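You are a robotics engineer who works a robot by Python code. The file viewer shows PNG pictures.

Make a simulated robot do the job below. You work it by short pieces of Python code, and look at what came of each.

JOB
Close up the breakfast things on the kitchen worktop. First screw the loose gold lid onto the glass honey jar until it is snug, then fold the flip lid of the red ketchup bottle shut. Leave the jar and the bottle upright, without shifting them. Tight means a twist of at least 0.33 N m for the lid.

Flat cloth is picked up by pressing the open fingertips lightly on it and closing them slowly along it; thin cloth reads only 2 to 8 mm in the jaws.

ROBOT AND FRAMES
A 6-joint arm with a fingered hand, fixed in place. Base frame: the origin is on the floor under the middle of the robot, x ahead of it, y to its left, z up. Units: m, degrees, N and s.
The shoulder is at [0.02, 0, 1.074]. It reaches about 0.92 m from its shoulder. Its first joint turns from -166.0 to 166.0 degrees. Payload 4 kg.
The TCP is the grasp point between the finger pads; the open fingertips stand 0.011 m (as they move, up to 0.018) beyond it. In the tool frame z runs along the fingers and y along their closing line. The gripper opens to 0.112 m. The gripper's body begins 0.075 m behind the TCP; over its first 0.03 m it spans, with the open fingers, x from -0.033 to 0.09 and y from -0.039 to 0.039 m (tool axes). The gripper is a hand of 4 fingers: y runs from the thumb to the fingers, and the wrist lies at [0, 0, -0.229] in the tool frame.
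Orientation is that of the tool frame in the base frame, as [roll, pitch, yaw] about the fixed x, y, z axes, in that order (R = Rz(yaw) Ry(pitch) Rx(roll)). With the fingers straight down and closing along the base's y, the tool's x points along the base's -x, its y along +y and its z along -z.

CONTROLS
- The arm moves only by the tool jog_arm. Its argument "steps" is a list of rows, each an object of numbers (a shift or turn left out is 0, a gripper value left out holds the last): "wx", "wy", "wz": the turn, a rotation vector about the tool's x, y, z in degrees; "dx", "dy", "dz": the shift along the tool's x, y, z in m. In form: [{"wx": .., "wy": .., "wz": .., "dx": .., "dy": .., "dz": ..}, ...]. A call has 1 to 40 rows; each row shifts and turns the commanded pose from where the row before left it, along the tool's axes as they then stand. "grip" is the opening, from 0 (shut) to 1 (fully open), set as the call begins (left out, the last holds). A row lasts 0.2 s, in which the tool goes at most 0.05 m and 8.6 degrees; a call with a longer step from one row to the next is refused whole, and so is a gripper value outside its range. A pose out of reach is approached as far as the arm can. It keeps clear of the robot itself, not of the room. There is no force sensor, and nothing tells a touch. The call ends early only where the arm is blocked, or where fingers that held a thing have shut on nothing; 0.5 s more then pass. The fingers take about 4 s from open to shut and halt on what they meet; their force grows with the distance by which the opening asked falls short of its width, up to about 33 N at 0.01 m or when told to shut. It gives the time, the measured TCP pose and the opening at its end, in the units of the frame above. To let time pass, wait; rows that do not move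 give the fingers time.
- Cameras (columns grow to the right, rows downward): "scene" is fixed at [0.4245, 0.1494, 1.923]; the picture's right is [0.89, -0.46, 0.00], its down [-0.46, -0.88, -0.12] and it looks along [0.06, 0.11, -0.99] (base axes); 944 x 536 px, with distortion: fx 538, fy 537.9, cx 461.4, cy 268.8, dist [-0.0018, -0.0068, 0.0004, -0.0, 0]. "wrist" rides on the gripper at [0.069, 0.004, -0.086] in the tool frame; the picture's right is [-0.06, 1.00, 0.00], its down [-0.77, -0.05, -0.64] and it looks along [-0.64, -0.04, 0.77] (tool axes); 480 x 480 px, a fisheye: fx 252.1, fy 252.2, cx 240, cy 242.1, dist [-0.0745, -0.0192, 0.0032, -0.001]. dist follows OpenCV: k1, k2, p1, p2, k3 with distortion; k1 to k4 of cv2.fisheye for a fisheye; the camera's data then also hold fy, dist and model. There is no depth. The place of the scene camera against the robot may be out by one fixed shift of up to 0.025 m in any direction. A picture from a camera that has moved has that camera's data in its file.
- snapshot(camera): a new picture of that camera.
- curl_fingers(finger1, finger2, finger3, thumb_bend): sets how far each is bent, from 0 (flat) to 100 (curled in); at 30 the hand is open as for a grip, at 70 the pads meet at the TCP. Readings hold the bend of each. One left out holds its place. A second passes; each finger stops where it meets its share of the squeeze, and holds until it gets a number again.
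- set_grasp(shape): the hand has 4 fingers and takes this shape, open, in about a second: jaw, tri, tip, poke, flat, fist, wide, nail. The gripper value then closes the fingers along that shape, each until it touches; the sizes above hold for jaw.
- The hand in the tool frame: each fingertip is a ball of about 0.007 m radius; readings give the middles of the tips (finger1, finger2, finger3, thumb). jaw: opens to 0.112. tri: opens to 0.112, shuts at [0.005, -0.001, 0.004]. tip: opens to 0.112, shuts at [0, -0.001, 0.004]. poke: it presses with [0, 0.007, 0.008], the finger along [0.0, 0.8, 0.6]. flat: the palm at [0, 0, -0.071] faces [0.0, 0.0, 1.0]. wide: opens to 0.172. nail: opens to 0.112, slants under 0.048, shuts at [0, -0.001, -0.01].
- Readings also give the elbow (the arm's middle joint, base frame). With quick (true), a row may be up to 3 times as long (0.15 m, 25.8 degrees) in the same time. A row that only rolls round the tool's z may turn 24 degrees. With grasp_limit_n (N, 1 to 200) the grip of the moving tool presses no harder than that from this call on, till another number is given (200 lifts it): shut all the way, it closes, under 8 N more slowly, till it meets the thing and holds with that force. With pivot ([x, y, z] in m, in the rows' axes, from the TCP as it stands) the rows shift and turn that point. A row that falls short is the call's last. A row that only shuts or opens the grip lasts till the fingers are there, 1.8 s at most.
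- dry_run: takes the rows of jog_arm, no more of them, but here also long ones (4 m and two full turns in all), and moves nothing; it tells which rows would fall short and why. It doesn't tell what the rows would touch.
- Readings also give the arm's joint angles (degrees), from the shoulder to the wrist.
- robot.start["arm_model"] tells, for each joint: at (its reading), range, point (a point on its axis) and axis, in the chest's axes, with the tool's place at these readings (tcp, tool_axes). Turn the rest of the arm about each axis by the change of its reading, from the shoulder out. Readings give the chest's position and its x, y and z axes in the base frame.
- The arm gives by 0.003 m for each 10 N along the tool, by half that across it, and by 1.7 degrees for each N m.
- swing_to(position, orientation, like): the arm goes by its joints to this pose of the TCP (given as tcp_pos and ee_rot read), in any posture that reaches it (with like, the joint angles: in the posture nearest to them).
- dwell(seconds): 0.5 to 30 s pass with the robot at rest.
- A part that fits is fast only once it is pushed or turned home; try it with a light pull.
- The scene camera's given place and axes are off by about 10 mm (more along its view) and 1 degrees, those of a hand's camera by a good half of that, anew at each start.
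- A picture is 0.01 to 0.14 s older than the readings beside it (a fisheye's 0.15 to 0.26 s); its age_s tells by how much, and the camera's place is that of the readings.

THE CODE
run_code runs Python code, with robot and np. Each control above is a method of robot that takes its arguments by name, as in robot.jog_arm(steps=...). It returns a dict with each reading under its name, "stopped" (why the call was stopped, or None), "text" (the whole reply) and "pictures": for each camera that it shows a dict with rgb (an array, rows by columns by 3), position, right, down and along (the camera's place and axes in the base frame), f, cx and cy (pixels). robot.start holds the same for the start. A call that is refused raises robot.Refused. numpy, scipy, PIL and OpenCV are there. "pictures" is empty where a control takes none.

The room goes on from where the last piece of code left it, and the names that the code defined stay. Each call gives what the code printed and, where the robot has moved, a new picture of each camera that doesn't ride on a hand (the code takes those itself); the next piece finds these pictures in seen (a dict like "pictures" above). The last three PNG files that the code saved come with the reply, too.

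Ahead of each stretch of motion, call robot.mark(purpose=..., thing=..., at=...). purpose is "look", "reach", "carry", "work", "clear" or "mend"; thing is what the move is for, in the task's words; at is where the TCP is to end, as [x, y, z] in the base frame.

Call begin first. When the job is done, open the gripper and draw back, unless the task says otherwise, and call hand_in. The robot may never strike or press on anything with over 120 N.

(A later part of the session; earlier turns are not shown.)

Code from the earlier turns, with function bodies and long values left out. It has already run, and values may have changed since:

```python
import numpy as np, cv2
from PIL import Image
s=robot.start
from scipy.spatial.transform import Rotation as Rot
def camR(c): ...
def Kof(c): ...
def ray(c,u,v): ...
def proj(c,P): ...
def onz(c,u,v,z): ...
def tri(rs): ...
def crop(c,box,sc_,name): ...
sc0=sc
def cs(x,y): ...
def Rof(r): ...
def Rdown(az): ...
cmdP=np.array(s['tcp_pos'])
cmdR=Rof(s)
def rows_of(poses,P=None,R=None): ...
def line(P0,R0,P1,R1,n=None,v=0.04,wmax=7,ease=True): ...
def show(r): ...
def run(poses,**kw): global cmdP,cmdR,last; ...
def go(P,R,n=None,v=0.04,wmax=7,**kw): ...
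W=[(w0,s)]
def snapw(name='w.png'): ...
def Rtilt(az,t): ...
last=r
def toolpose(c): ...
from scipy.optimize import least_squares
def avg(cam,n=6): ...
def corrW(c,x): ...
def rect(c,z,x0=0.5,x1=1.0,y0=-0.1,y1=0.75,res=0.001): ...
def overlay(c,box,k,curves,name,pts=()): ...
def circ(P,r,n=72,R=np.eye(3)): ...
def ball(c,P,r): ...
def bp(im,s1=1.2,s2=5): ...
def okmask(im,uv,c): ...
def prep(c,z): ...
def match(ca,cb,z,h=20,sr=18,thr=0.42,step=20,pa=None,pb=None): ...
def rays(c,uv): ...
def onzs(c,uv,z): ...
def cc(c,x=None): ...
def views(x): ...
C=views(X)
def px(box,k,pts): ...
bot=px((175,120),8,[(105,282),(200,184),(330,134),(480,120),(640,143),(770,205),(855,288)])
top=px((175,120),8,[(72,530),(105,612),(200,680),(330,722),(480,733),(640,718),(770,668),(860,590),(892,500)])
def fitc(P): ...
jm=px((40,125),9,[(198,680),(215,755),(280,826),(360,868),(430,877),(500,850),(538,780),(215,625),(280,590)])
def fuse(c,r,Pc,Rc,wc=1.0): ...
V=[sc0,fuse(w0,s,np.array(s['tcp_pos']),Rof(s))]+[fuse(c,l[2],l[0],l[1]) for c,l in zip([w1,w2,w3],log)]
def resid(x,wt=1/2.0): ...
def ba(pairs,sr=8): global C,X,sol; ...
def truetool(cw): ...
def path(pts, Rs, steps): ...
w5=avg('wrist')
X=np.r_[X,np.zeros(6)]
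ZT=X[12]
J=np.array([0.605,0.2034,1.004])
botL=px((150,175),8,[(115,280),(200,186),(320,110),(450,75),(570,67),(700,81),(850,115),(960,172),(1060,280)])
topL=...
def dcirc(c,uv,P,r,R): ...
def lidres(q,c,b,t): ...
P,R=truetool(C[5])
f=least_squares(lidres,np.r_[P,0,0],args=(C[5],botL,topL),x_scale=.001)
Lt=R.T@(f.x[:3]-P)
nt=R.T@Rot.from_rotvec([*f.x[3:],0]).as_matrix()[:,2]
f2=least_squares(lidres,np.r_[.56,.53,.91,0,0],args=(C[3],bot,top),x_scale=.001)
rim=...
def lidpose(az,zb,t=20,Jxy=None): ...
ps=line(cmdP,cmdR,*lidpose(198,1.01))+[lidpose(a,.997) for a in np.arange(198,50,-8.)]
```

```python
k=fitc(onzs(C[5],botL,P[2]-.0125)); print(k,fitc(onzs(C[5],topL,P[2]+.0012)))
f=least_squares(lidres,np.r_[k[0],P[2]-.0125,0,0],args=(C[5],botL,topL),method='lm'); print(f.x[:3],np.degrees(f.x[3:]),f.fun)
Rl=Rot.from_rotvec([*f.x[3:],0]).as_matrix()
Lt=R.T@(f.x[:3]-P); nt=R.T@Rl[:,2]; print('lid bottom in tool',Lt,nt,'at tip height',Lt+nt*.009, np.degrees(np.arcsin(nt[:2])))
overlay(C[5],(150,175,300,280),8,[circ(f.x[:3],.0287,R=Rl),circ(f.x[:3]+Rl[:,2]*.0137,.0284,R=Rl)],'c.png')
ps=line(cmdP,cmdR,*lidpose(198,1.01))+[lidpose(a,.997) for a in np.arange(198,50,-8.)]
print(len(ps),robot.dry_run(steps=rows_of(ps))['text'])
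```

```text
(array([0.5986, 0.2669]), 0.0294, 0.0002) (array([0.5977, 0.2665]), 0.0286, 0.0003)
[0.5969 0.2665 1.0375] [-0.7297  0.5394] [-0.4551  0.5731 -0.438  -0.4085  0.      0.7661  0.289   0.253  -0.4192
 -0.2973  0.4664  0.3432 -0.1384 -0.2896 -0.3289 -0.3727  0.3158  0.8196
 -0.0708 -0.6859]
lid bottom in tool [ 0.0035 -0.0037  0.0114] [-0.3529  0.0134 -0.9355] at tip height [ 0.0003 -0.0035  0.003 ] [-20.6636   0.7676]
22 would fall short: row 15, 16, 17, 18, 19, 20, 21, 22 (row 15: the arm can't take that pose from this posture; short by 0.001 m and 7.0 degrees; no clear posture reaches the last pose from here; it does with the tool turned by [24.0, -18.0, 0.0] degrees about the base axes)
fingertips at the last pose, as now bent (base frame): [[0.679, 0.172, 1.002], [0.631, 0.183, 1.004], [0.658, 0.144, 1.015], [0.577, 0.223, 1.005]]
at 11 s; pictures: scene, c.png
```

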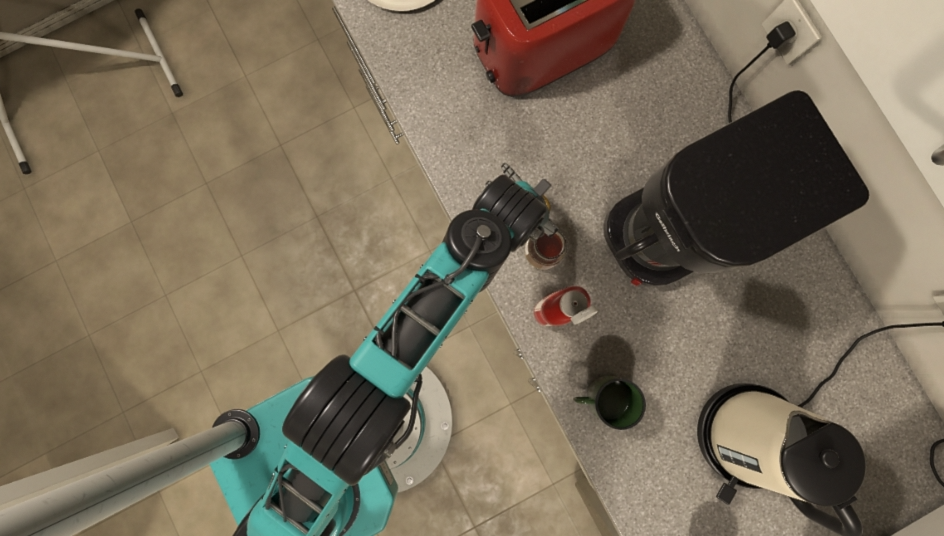

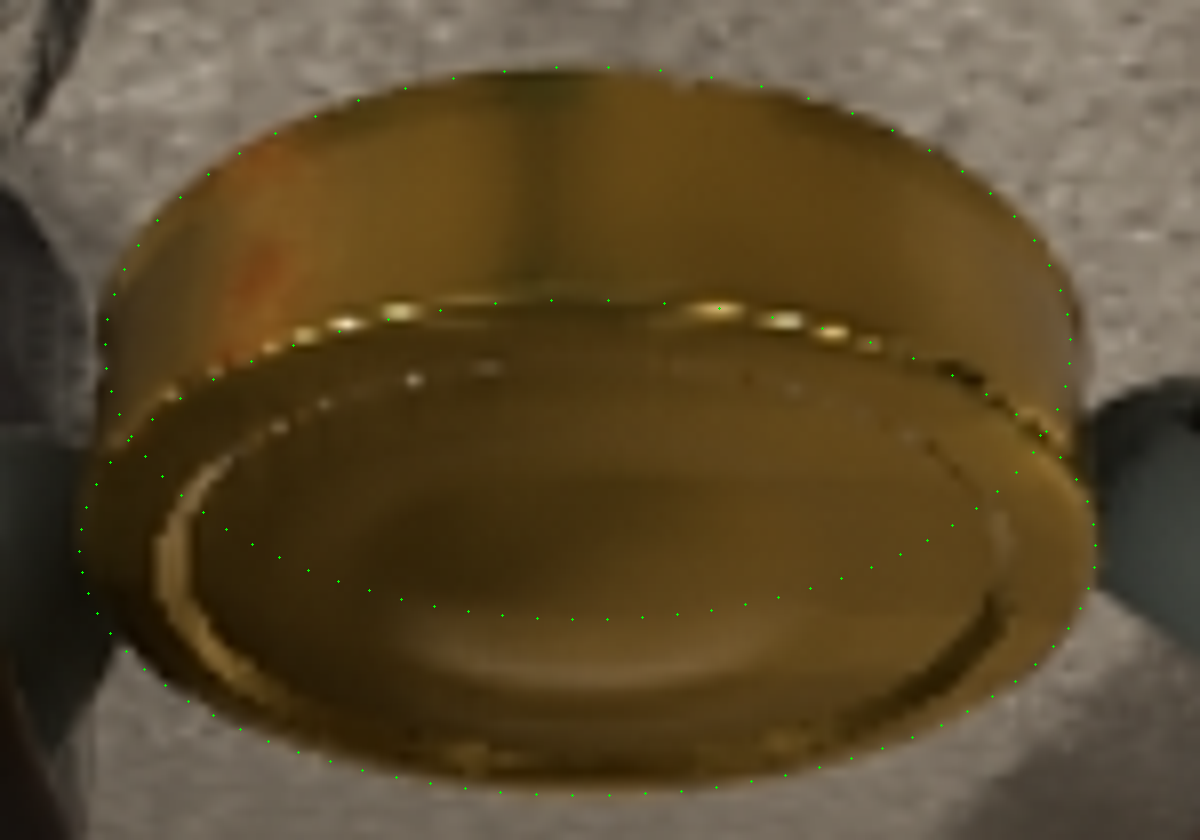

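```python
am=s['arm_model']; q0=np.array(am['at']); ch=np.array([0.001,0,1.074])
def fk(q):
    p=np.array(am['tcp']); R=np.array(am['tool_axes']).T
    for i in range(6,-1,-1):
        a=np.array(am['axis'][i]); 
        if not a.any(): continue
        Q=Rot.from_rotvec(a/np.linalg.norm(a)*np.radians(q[i]-q0[i])).as_matrix(); o=np.array(am['point'][i]); p=o+Q@(p-o); R=Q@R
    return p+ch,R
def ik(P,R,q):
    def f(q):
        p,r=fk(q); return np.r_[(p-P)*100,Rot.from_matrix(r.T@R).as_rotvec()*10,q[2]]
    s_=least_squares(f,q); return s_.x,s_.cost
q=np.array(last['joint angles']); print(fk(q)[0])
for i,(p,r) in enumerate(ps):
    q,c=ik(p,r,q); print(i+1,q.round(1),round(c,5))
for az0,az1 in [(200,40),(230,-30)]:
    ps2=line(cmdP,cmdR,[.605,.203,1.005],Rdown(az0))+[(np.array([.605,.203,1.005]),Rdown(a)) for a in np.arange(az0,az1-1,-10.)]
    print(len(ps2),robot.dry_run(steps=rows_of(ps2))['text'])
print(robot.dry_run(steps=rows_of(ps[:15]))['text'])
print(rows_of(ps)[12:17])
```

```text
[0.5959 0.2685 1.0489]
1 [-25.1  37.4  -0.   79.2   3.3  43.4 -85.6] 0.0
2 [-21.6  37.   -0.   83.    1.6  40.1 -87.6] 0.0
3 [-19.9  36.9   0.   84.6   0.8  38.6 -88.8] 0.0
4 [-19.9  37.7   0.   85.6   0.8  36.7 -88.7] 0.0
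5 [-21.6  38.   -0.   85.1   5.   37.2 -82.1] 0.0
6 [-23.3  38.6  -0.   84.    9.1  38.3 -75.5] 0.0
7 [-24.9  39.4  -0.   82.4  13.3  40.  -69.3] 0.0
8 [-26.4  40.6  -0.   80.3  17.4  42.3 -63.3] 0.0
9 [-27.7  42.   -0.   77.6  21.7  45.  -57.8] 0.0
10 [-28.8  43.7   0.   74.4  26.1  48.2 -52.8] 0.0
11 [-29.9  45.7  -0.   70.4  30.9  51.9 -48.6] 0.0
12 [-30.8  48.2  -0.   65.6  36.4  55.9 -45.5] 0.0
13 [-31.6  51.3  -0.   59.4  43.8  60.5 -44.5] 0.0
14 [-32.7  57.    0.   47.6  58.4  66.4 -51.1] 0.0
15 [-32.8  59.3   0.   42.6  64.6  68.5 -50.1] 0.0809
16 [-32.4  59.   -0.   43.   63.4  69.4 -41.8] 0.34298
17 [-31.7  58.7   0.   43.4  61.6  70.6 -33.1] 0.75021
18 [-30.9  58.3  -0.   43.9  59.1  72.2 -23.7] 1.25197
19 [-29.8  57.9   0.   44.3  55.7  74.1 -13.6] 1.78519
20 [-28.5  57.5   0.   44.6  51.   76.6  -2.4] 2.27594
21 [-26.8  57.2   0.   44.6  44.6  79.6  10.3] 2.6404
22 [-24.1  57.4  -0.   43.7  33.4  84.1  27.1] 2.77457
21 every row is in reach
fingertips at the last pose, as now bent (base frame): [[0.667, 0.157, 1.005], [0.623, 0.18, 1.0], [0.637, 0.134, 1.005], [0.58, 0.232, 1.001]]
34 every row is in reach
fingertips at the last pose, as now bent (base frame): [[0.583, 0.128, 1.005], [0.589, 0.177, 1.0], [0.551, 0.148, 1.005], [0.623, 0.235, 1.001]]
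would fall short: row 15 (row 15: the arm can't take that pose from this posture; short by 0.001 m and 7.0 degrees; another posture of the arm reaches the last pose)
fingertips at the last pose, as now bent (base frame): [[0.672, 0.248, 1.002], [0.636, 0.214, 1.004], [0.683, 0.214, 1.015], [0.572, 0.191, 1.005]]
[{'dx': -0.0004838749763126607, 'dy': 5.5422745455027356e-05, 'dz': 0.0001761160884840722, 'wx': 2.736161, 'wy': 0.0, 'wz': 7.517541}, {'dx': -0.00048387497631274183, 'dy': 5.542274545516391e-05, 'dz': 0.00017611608848410175, 'wx': 2.736161, 'wy': 0.0, 'wz': 7.517541}, {'dx': -0.0004838749763126732, 'dy': 5.54227454550008e-05, 'dz': 0.00017611608848407673, 'wx': 2.736161, 'wy': -0.0, 'wz': 7.517541}, {'dx': -0.0004838749763127157, 'dy': 5.5422745455144e-05, 'dz': 0.00017611608848409224, 'wx': 2.736161, 'wy': 0.0, 'wz': 7.517541}, {'dx': -0.0004838749763126899, 'dy': 5.5422745455032323e-05, 'dz': 0.00017611608848408286, 'wx': 2.736161, 'wy': -0.0, 'wz': 7.517541}]
at 11 s; pictures: scene
```

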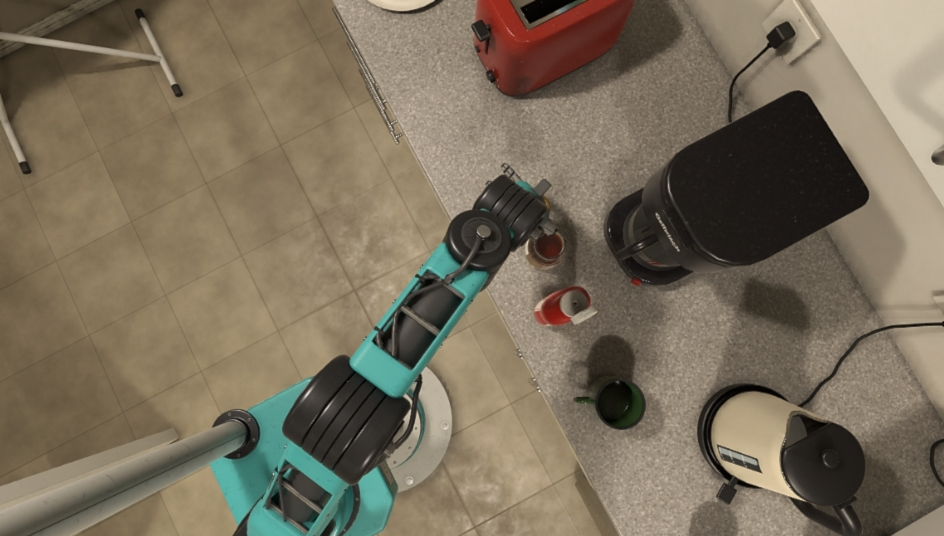

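```python
J=np.array([0.6049,0.2032,1.0042])
Pt,Rt=lidpose(198,1.0085,20.5)
run(path([Pt+[0,0,0.025],Pt],lambda a:Rtilt(198,20+.5*a),[.6,1,1,.7,.3]))
w6=avg('wrist');W.append((w6,last)); print(toolpose(w6)[0],cmdP)
V.append(fuse(w6,last,cmdP,cmdR)); X=np.r_[X,np.zeros(6)]
ba([(0,6),(5,6)])
P,R=truetool(C[6]); print('tool',P,'lid',P+R@Lt,R@nt)
print(fitc(onzs(C[5],rim,1.0042)))
overlay(C[6],(130,80,320,290),5,[circ(J,.0268),circ([*J[:2],ZT],.033),circ(J-[0,0,.0165],.029)],'a.png');
Image.fromarray(w6['rgb']).resize((960,960),Image.LANCZOS).save('w.png')
```

```text
{'stopped': None, 't': 12.8, 'tcp_pos': [0.6027, 0.2056, 1.02], 'ee_rot': [-179.7, 20.3, -161.9], 'width': 0.0527, 'bend': [15.0, 53.0, 16.0, 50.0], 'fingertips': [[0.0197, 0.075, -0.0005], [-0.0003, 0.0291, 0.0031], [-0.0192, 0.0745, -0.0002], [0.0009, -0.038, 0.0037]], 'joint angles': [-20.0, 36.9, 0.0, 85.1, 1.1, 37.8, -88.9]}
  meas-cmd [-0.0004 -0.0008 -0.0004] rot err [-0.3293  0.103  -0.0046]
[0.6019 0.2079 1.0199] [0.6031 0.2064 1.0204]
0 6 119; 5 6 112; 0 6 120; 5 6 111; 
 [ 0.0039 -0.003  -0.002  -0.003   0.0067 -0.0059] [-0.0046  0.0069 -0.0016 -0.0173 -0.0154  0.0084] 0.9094259009474225 0.11512278287379248
sd [0.0007 0.0007 0.0012 0.0012 0.002  0.0016 0.0022 0.0025 0.0018 0.0024
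 0.002  0.0022 0.0011]
[[ 0.001   0.0001 -0.0002 -0.0009 -0.0003  0.0011]
 [-0.0007  0.0001  0.0003  0.0018 -0.0002  0.0002]
 [ 0.0002 -0.0004 -0.0002  0.001  -0.0008  0.0007]
 [ 0.0001 -0.0006  0.0002 -0.0057 -0.0017 -0.0019]
 [-0.0006  0.0002 -0.      0.0008  0.0046 -0.0005]
 [ 0.0003  0.0005 -0.0003 -0.0003  0.0012  0.0002]]
tool [0.6025 0.2071 1.0207] lid [0.6043 0.2038 1.0088] [-0.0003  0.0162  0.9997]
(array([0.6048, 0.2029]), 0.0269, 0.00023)
at 13 s; pictures: scene, a.png, w.png
```

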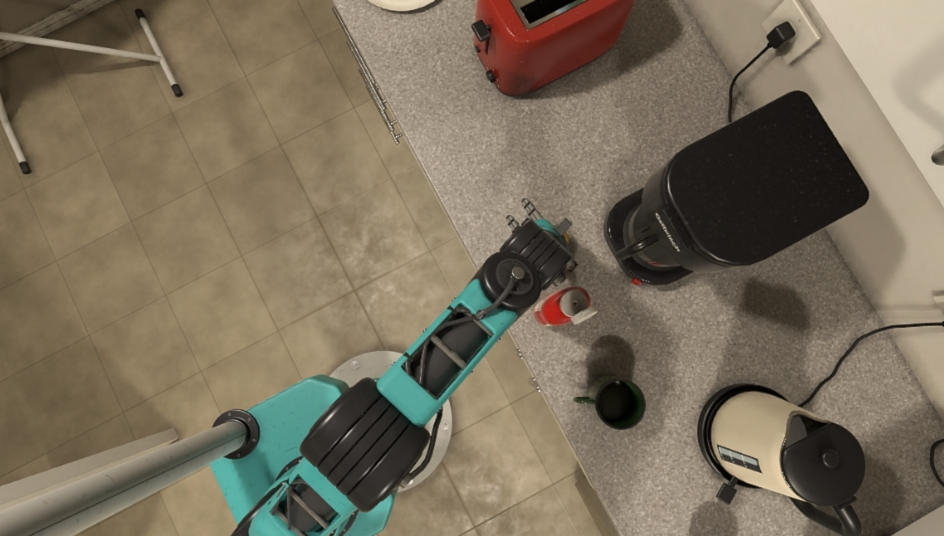

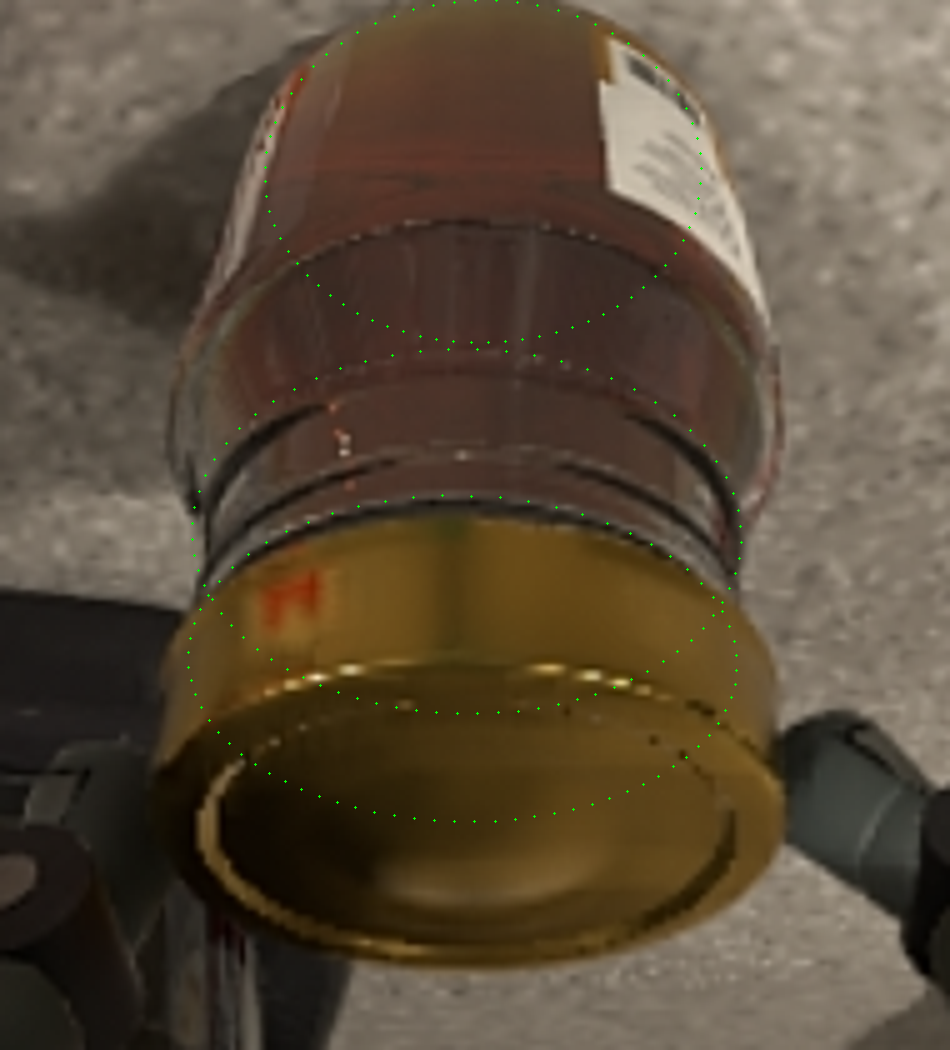

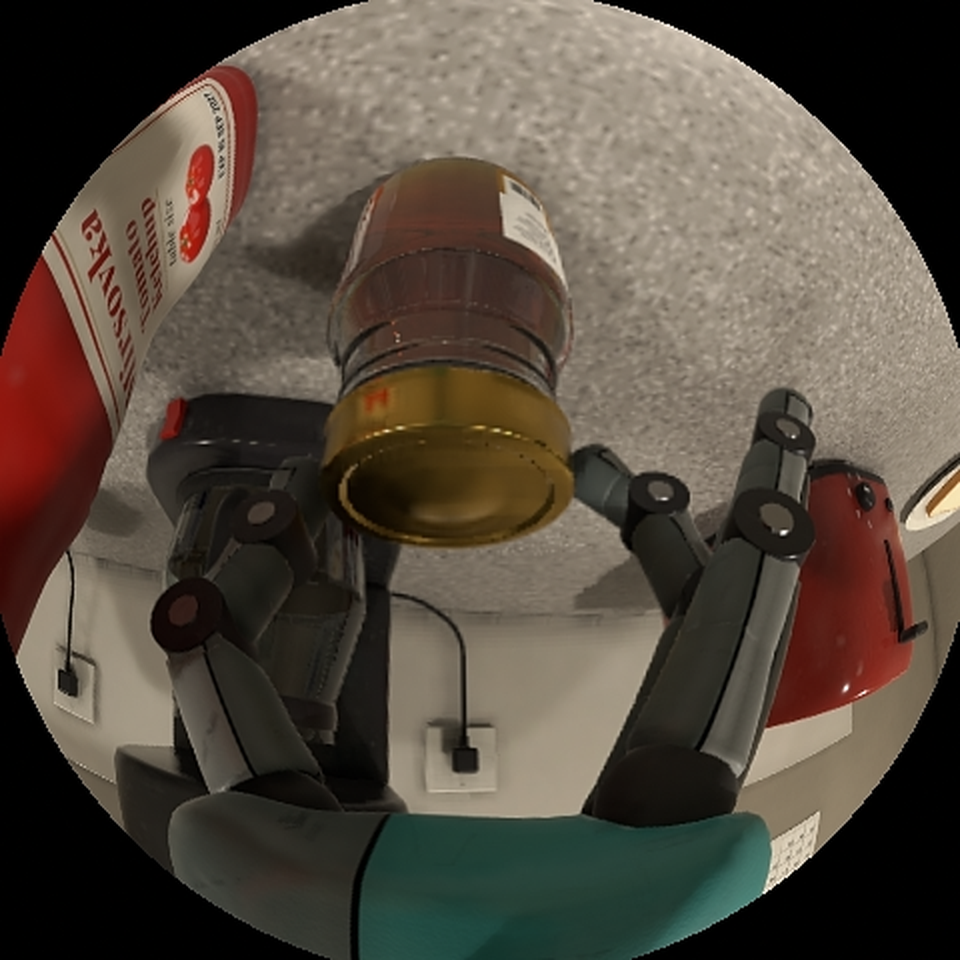

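```python
Jc=np.array([0.6051,0.2028])
go(*lidpose(198,0.9965,20.5,Jc),n=5)
def locate(wc,ref=0,pr=True):
    # pose of a wrist view from the worktop's texture
    c=cc(fuse(wc,last,cmdP,cmdR,0.3)); pa=prep(C[ref],ZT); x=np.zeros(6)
    for it in range(2):
        m=match(C[ref],corrW(c,x),ZT,sr=8,thr=0.55,pa=pa)
        Pw=np.array([o[3] for o in m]); ub=np.array([o[1] for o in m])
        x=least_squares(lambda x:np.r_[((proj(corrW(c,x),Pw)-ub)/.4).ravel(),x[:3]/.002,x[3:]/.01],x,loss='soft_l1',x_scale=.001).x
    c=corrW(c,x); P,R=truetool(c)
    if pr: print(len(m),'vis tool',P,'vis-cmd',P-cmdP,Rot.from_matrix(R@cmdR.T).as_rotvec(degrees=True))
    return c
ZT=X[12]
w7=avg('wrist'); c7=locate(w7); P,R=truetool(c7); Lw=P+R@Lt; print('lid',Lw)
overlay(c7,(130,80,320,290),5,[circ(Lw,.0287),circ(Lw+R@nt*.0137,.0284),circ([*J[:2],ZT],.033),circ(J-[0,0,.0165],.029)],'a.png');
```

```text
{'stopped': None, 't': 14.1, 'tcp_pos': [0.6028, 0.2059, 1.01], 'ee_rot': [179.8, 20.7, -162.1], 'width': 0.0526, 'bend': [15.0, 53.0, 16.0, 50.0], 'fingertips': [[0.0197, 0.075, -0.0005], [-0.0003, 0.0291, 0.0031], [-0.0192, 0.0745, -0.0002], [0.0009, -0.038, 0.0037]], 'joint angles': [-19.7, 37.4, 0.0, 86.4, 0.5, 35.5, -88.6]}
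  meas-cmd [-0.0005 -0.0001  0.0016] rot err [ 0.2397 -0.1326 -0.0296]
124 vis tool [0.603  0.2059 1.0093] vis-cmd [-0.0003 -0.0001  0.0009] [ 0.3677 -0.198   0.0564]
lid [0.6049 0.2028 0.9974]
at 14 s; pictures: scene, a.png
```

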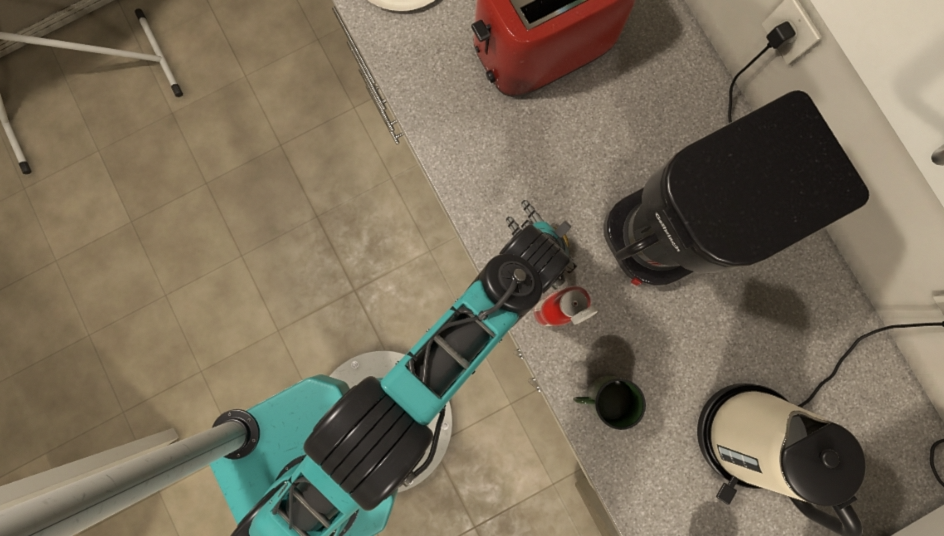

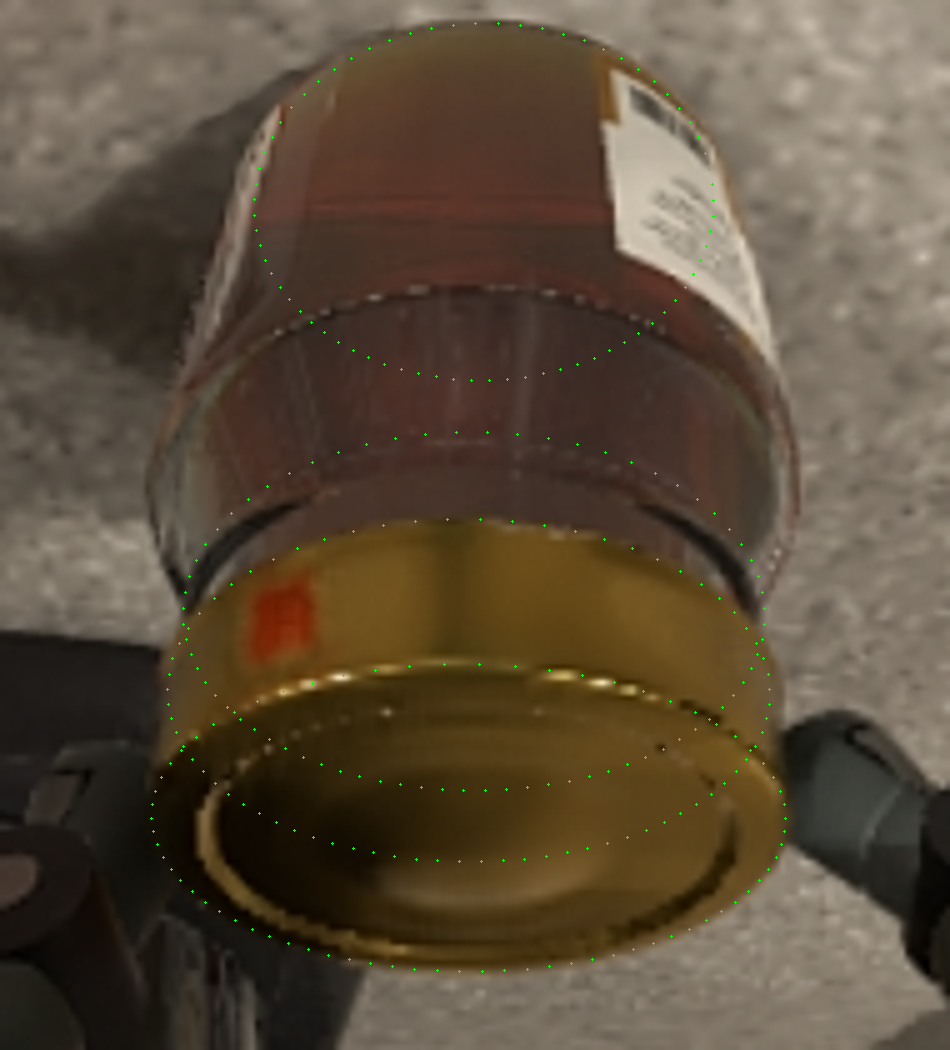

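```python
robot.mark(purpose='work',thing='gold lid',at=[float(v) for v in lidpose(143,.9945,20.5,Jc)[0].round(4)])
ps=[lidpose(198,0.995,20.5,Jc)]+[lidpose(a,0.995-(198-a)*0.0005/55,20.5,Jc) for a in [194,187,180,173,166,159,152,146,143]]
run(ps)
w8=avg('wrist'); c8=locate(w8); P,R=truetool(c8); Lw=P+R@Lt; print('lid',Lw)
def oncyl(c,uv,r=0.0355,xy=None):
    xy=J[:2] if xy is None else xy
    d=rays(c,[uv])[0]; o=c['position'][:2]-xy; a=d[:2]@d[:2]; b=o@d[:2]; t=(-b-np.sqrt(b*b-a*(o@o-r*r)))/a; Q=c['position']+t*d
    return Q,np.degrees(np.arctan2(Q[1]-xy[1],Q[0]-xy[0]))
lab=tri([ray(c7,*px((130,80),5,[(617,247)])[0]),ray(C[5],*px((70,60),7,[(527,230)])[0])]); print(lab,np.linalg.norm(lab[0][:2]-J[:2])); lab=lab[0]
overlay(c8,(130,80,320,290),5,[circ(Lw,.0287),circ(Lw+R@nt*.0137,.0284),circ([*J[:2],ZT],.033),circ(J-[0,0,.0165],.029)],'a.png',pts=proj(c8,lab));
Image.fromarray(w8['rgb']).resize((960,960),Image.LANCZOS).save('w.png')
```

```text
{'stopped': None, 't': 16.4, 'tcp_pos': [0.6055, 0.2064, 1.0086], 'ee_rot': [179.6, 20.2, 143.2], 'width': 0.053, 'bend': [15.0, 54.0, 16.0, 49.0], 'fingertips': [[0.0197, 0.075, -0.0005], [-0.0003, 0.0291, 0.0031], [-0.0192, 0.0745, -0.0002], [0.0009, -0.038, 0.0037]], 'joint angles': [-29.7, 45.2, 0.0, 71.7, 29.8, 50.6, -48.8]}
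  meas-cmd [-0.0012  0.0002  0.0022] rot err [0.48   0.0147 0.3391]
106 vis tool [0.6066 0.2061 1.0081] vis-cmd [-0.0001 -0.0001  0.0017] [ 0.0407 -0.3173  3.1993]
lid [0.6052 0.2027 0.9962]
(array([0.5697, 0.2088, 0.9652]), [0.0002665892781485835, 0.00026658927814847573]) 0.03564169085401004
at 16 s; pictures: scene, a.png, w.png
```

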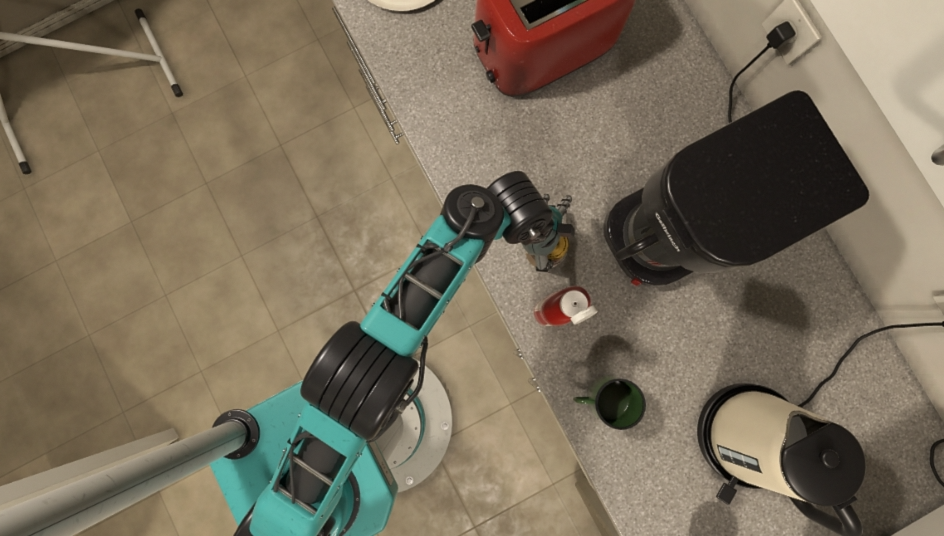

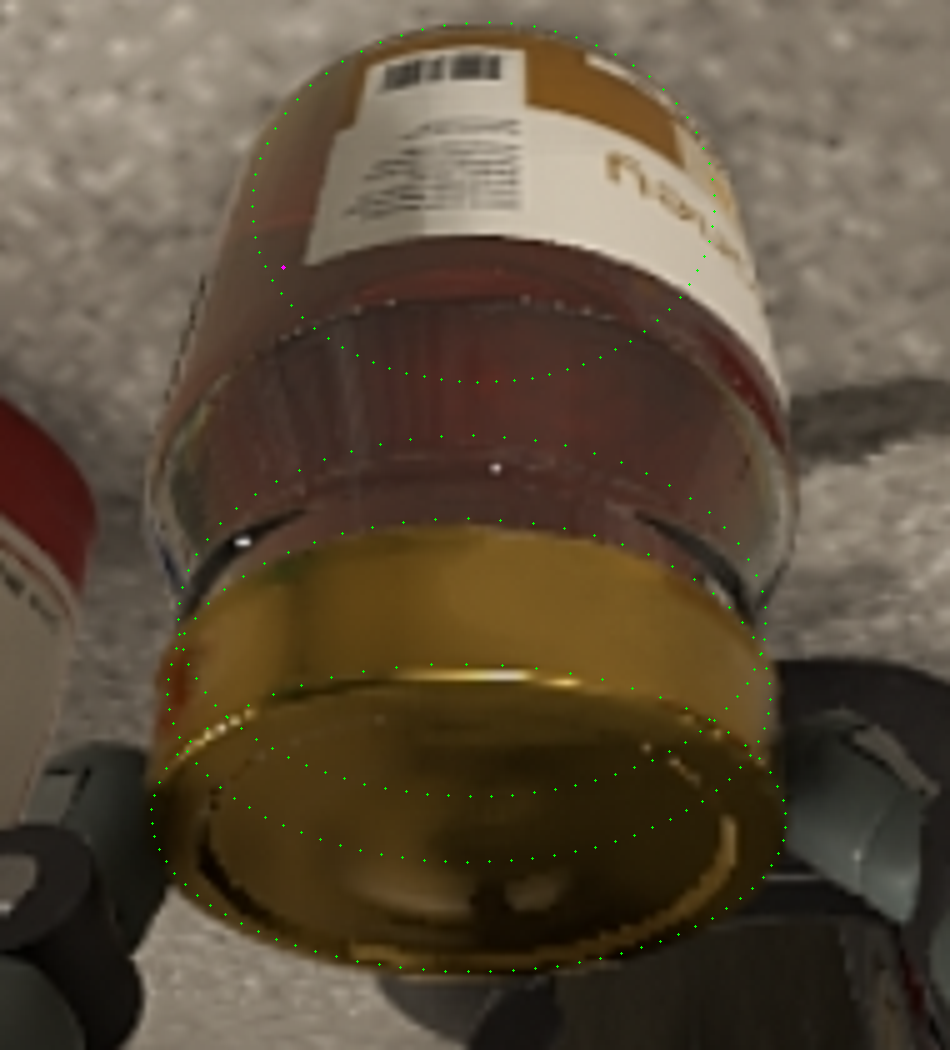

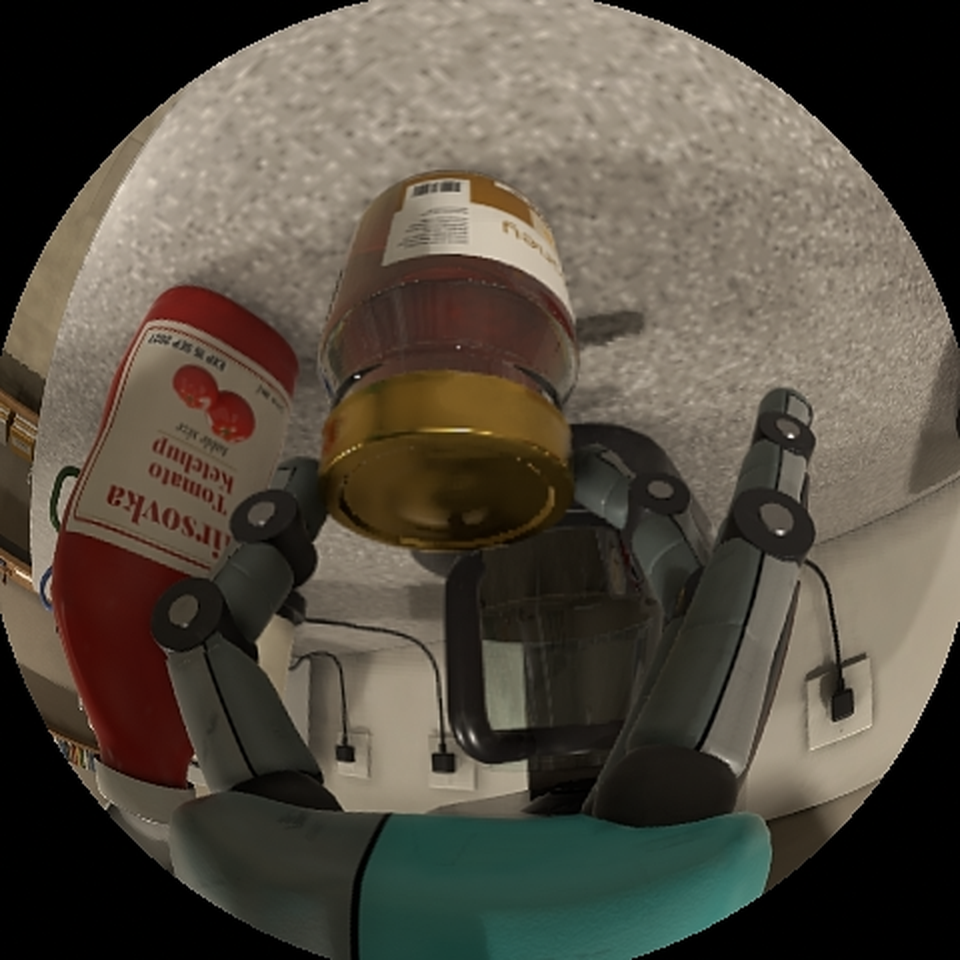

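```python
w8b=avg('wrist'); c8b=locate(w8b); print(np.abs(w8b['rgb'].astype(float)-w8['rgb']).mean(), w8b['age_s'])
print('label az0',np.degrees(np.arctan2(*(lab[:2]-J[:2])[::-1])),oncyl(c8,px((130,80),5,[(304,263)])[0]))
print('nozzle',tri([ray(C[0],*cs(511,621)),ray(C[1],180+275/7-.5,180+733/7-.5)]))
print('cap',fitc(onzs(C[0],[cs(420,620),cs(445,563),cs(505,541),cs(565,566),cs(589,620),cs(445,680)],1.10)))
print('cm logo',tri([ray(C[0],667,232),ray(C[1],493/2,723/2)]))
print('handle',tri([ray(C[0],617,255),ray(c8,462/2,745/2)]))
for z in [1.2,1.23]: print([onz(C[0],u,v,z) for u,v in [(664,180),(668,205),(685,238),(710,258)]])
crop(sc0,(370,270,520,430),6,'a.png');crop(seen['scene'],(480,160,620,330),6,'b.png');
```

```text
106 vis tool [0.6066 0.2061 1.0081] vis-cmd [-0.0001 -0.0001  0.0017] [ 0.0403 -0.318   3.2001]
1.0857624421296297 0.192
label az0 170.88282250220473 (array([0.5703, 0.2112, 0.9661]), np.float64(166.99656237155642))
nozzle (array([0.5719, 0.0987, 1.1053]), [0.0007676730964398153, 0.000767673096439809])
cap (array([0.5713, 0.0994]), 0.0213, 0.00018)
cm logo (array([0.727 , 0.1298, 1.1608]), [0.000703919216862221, 0.000703919216862213])
handle (array([0.6813, 0.1374, 1.0643]), [0.006406178098354504, 0.006406178098354474])
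[array([0.7439, 0.1942, 1.2   ]), array([0.7311, 0.1615, 1.2   ]), array([0.7283, 0.1114, 1.2   ]), array([0.744 , 0.0721, 1.2   ])]
[array([0.7303, 0.1921, 1.23  ]), array([0.7181, 0.1608, 1.23  ]), array([0.7154, 0.1128, 1.23  ]), array([0.7305, 0.0752, 1.23  ])]
at 16 s; pictures: a.png, b.png
```

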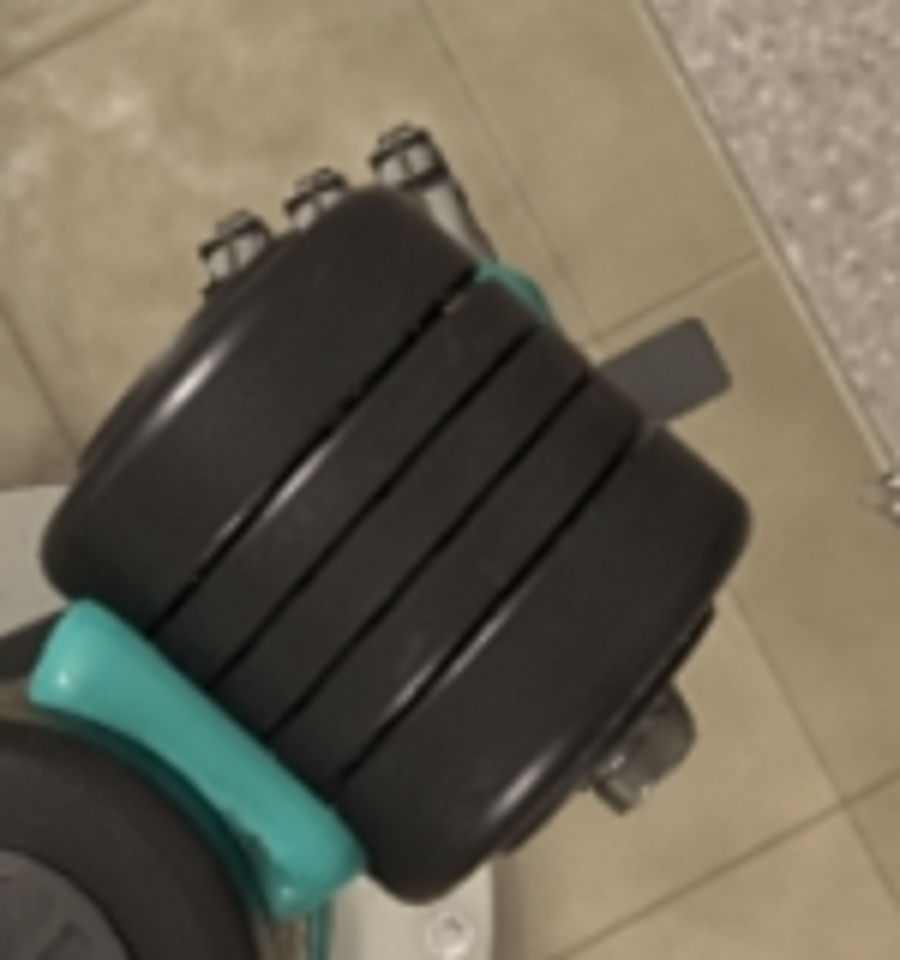

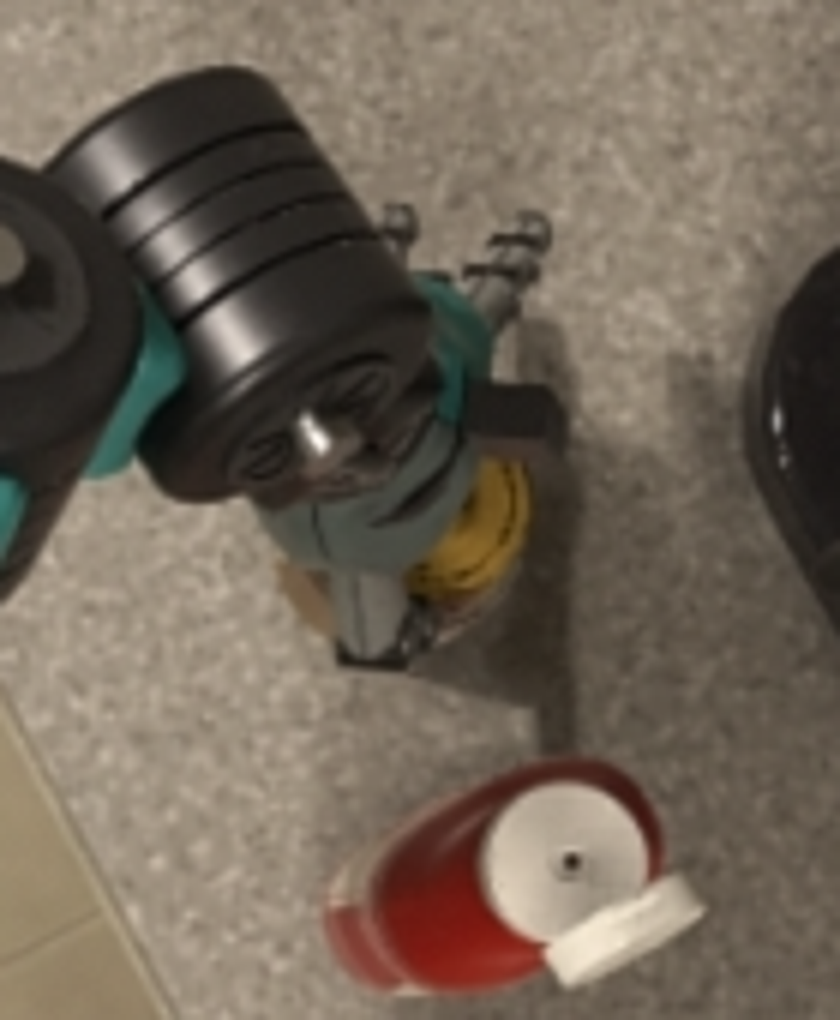

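```python
sock=tri([ray(C[2],323/2,717/2),ray(C[5],407/2,739/2),ray(C[6],463/2,759/2)]); sock2=tri([ray(C[2],35/2,628/2),ray(C[5],41/2,654/2),ray(C[6],67/2,683/2),ray(C[1],300/2,760/2)][:3]); print(sock,sock2)
cn=cc(fuse(w8,last,cmdP,cmdR))
print('seen',(843/2,703/2),(345/2,753/2)); print('vis',proj(c8,[sock[0],sock2[0]]),'nominal',proj(cn,[sock[0],sock2[0]]))
print(fk(np.array(last['joint angles']))[0],Rot.from_matrix(fk(np.array(last['joint angles']))[1]).as_euler('xyz',degrees=True))
print(Rot.from_matrix(toolpose(w8)[1]).as_euler('xyz',degrees=True))
m=match(C[0],c8,ZT,sr=8,thr=0.55); print(len(m),np.median([o[2] for o in m]),np.std([o[4] for o in m],0))
print([onz(C[0],370+u/6,270+v/6,z) for u,v,z in [(712,350,1.2485+.13),(712,350,1.2485+.10)]])
```

```text
(array([1.074 , 0.3184, 1.0994]), [0.0008541571178370576, 0.0009440332332121358, 0.0007749501027081311]) (array([ 1.0542, -0.1887,  1.0998]), [0.00057354299525674, 0.0008495503909446104, 0.0006350339906166382])
seen (421.5, 351.5) (172.5, 376.5)
vis [[420.1137 351.7406]
 [221.0552 381.1478]] nominal [[430.0233 348.9853]
 [232.9755 382.5612]]
[0.6065 0.2064 1.0081] [179.7586  20.2265 143.1855]
[179.7722  20.3446 143.1011]
107 0.9459758 [0.0003 0.0006 0.    ]
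[array([0.4317, 0.1331, 1.3785]), array([0.4325, 0.1325, 1.3485])]
at 16 s; pictures: none, as the robot has not moved
```

```python
sn=cc(avg('scene'))
P1,R1=truetool(c8); P2,R2=cn['P'],cn['R']
ft=[np.array(t) for t in last['fingertips']]
a=overlay(sn,(520,180,590,280),9,[ball(sn,P1+R1@t,.007) for t in ft],None)
b=overlay(sn,(520,180,590,280),9,[ball(sn,P2+R2@t,.007) for t in ft],None)
Image.fromarray(np.hstack([a,b])).save('a.png')
```

```text
at 16 s; pictures: a.png
```

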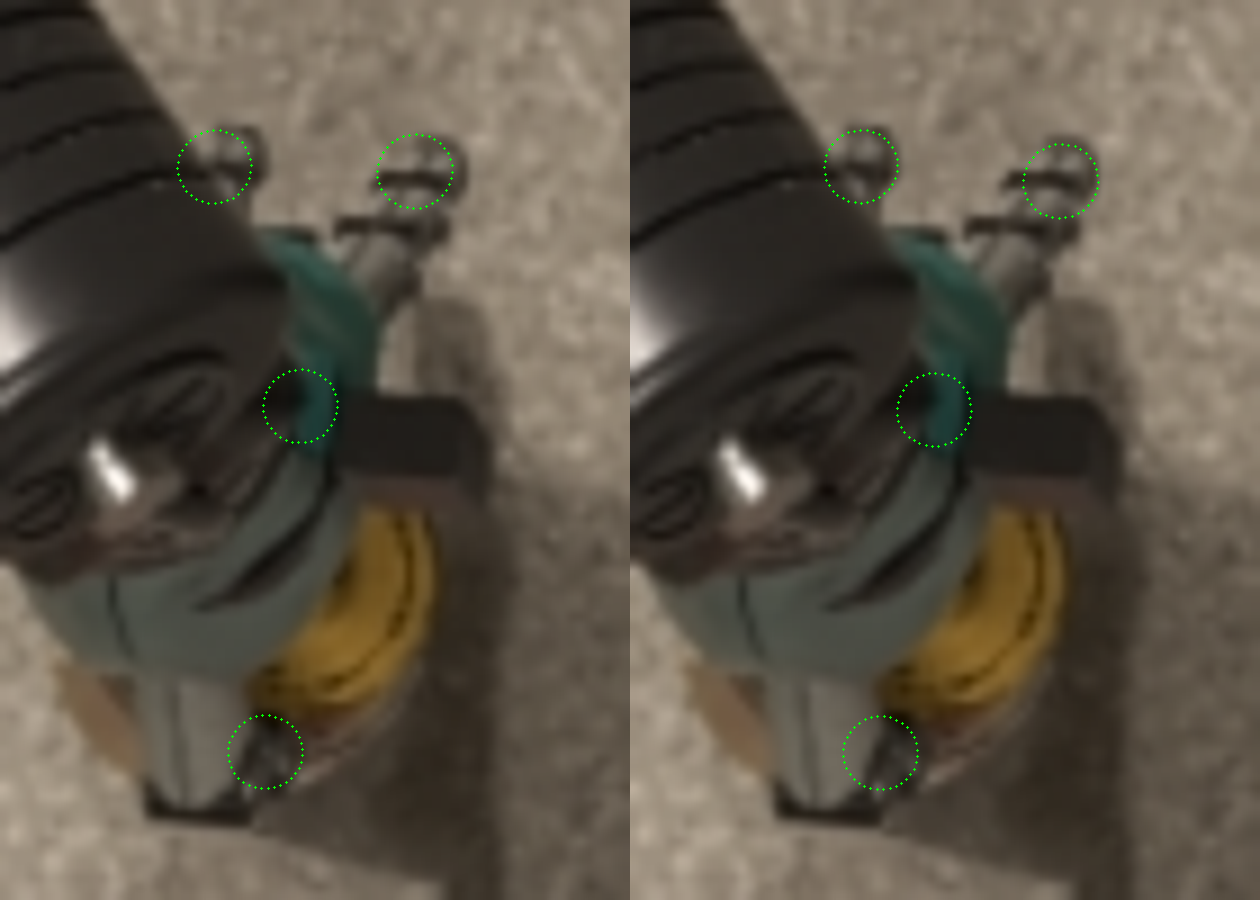

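```python
robot.mark(purpose='reach',thing='gold lid',at=[0.605,0.203,1.009])
r=robot.set_grasp(shape='jaw'); show(r); last=r
P0=cmdP.copy(); P1=np.array([0.6051,0.2030,1.0095])
u=np.cumsum([.5,1,1,1,1,1,1,1,1,.5]);u/=u[-1]
ps=[(P0+(P1-P0)*a+[0,0,0.004*np.sin(np.pi*a)],Rtilt(143+62*a,20.5*(1-a))) for a in u]; ps.append(ps[-1])
t=robot.dry_run(steps=rows_of(ps))['text']; print(t)
if t.startswith('every'):
    run(ps,grip=0.72,grasp_limit_n=200)
    w9=avg('wrist'); c9=locate(w9)
    overlay(c9,(120,100,330,320),5,[circ([*J[:2],.9968],.0287),circ([*J[:2],1.0105],.0284),circ([*J[:2],ZT],.033)],'a.png',pts=proj(c9,lab));
    Image.fromarray(w9['rgb']).resize((960,960),Image.LANCZOS).save('w.png')
```

```text
{'stopped': None, 't': 17.3, 'tcp_pos': [0.6053, 0.2053, 1.0053], 'ee_rot': [179.9, 20.2, 143.0], 'width': 0.1118, 'bend': [29.0, 32.0, 29.0, 30.0], 'fingertips': [[0.0191, 0.0643, 0.0042], [-0.0005, 0.0604, 0.0054], [-0.0188, 0.0627, 0.0053], [0.0004, -0.0606, 0.0048]], 'joint angles': [-29.7, 45.4, 0.0, 71.8, 29.8, 50.5, -48.6]}
every row is in reach
fingertips at the last pose, as now bent (base frame): [[0.56, 0.253, 1.005], [0.579, 0.257, 1.004], [0.595, 0.268, 1.004], [0.629, 0.148, 1.004]]
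{'stopped': None, 't': 19.6, 'tcp_pos': [0.6044, 0.2041, 1.009], 'ee_rot': [179.8, 0.1, -155.1], 'width': 0.0796, 'bend': [41.0, 41.0, 41.0, 42.0], 'fingertips': [[0.0199, 0.0469, 0.0053], [0.0001, 0.0472, 0.0036], [-0.0193, 0.0472, 0.0043], [0.0004, -0.0474, 0.0032]], 'joint angles': [-19.1, 49.6, 0.0, 58.8, -0.4, 71.5, -95.4]}
  meas-cmd [-0.0007  0.0011 -0.0005] rot err [ 0.2235 -0.0063 -0.0998]
195 vis tool [0.6048 0.2032 1.0091] vis-cmd [-0.0003  0.0002 -0.0004] [ 0.4855 -0.6266 -1.9469]
at 20 s; pictures: scene, a.png, w.png
```

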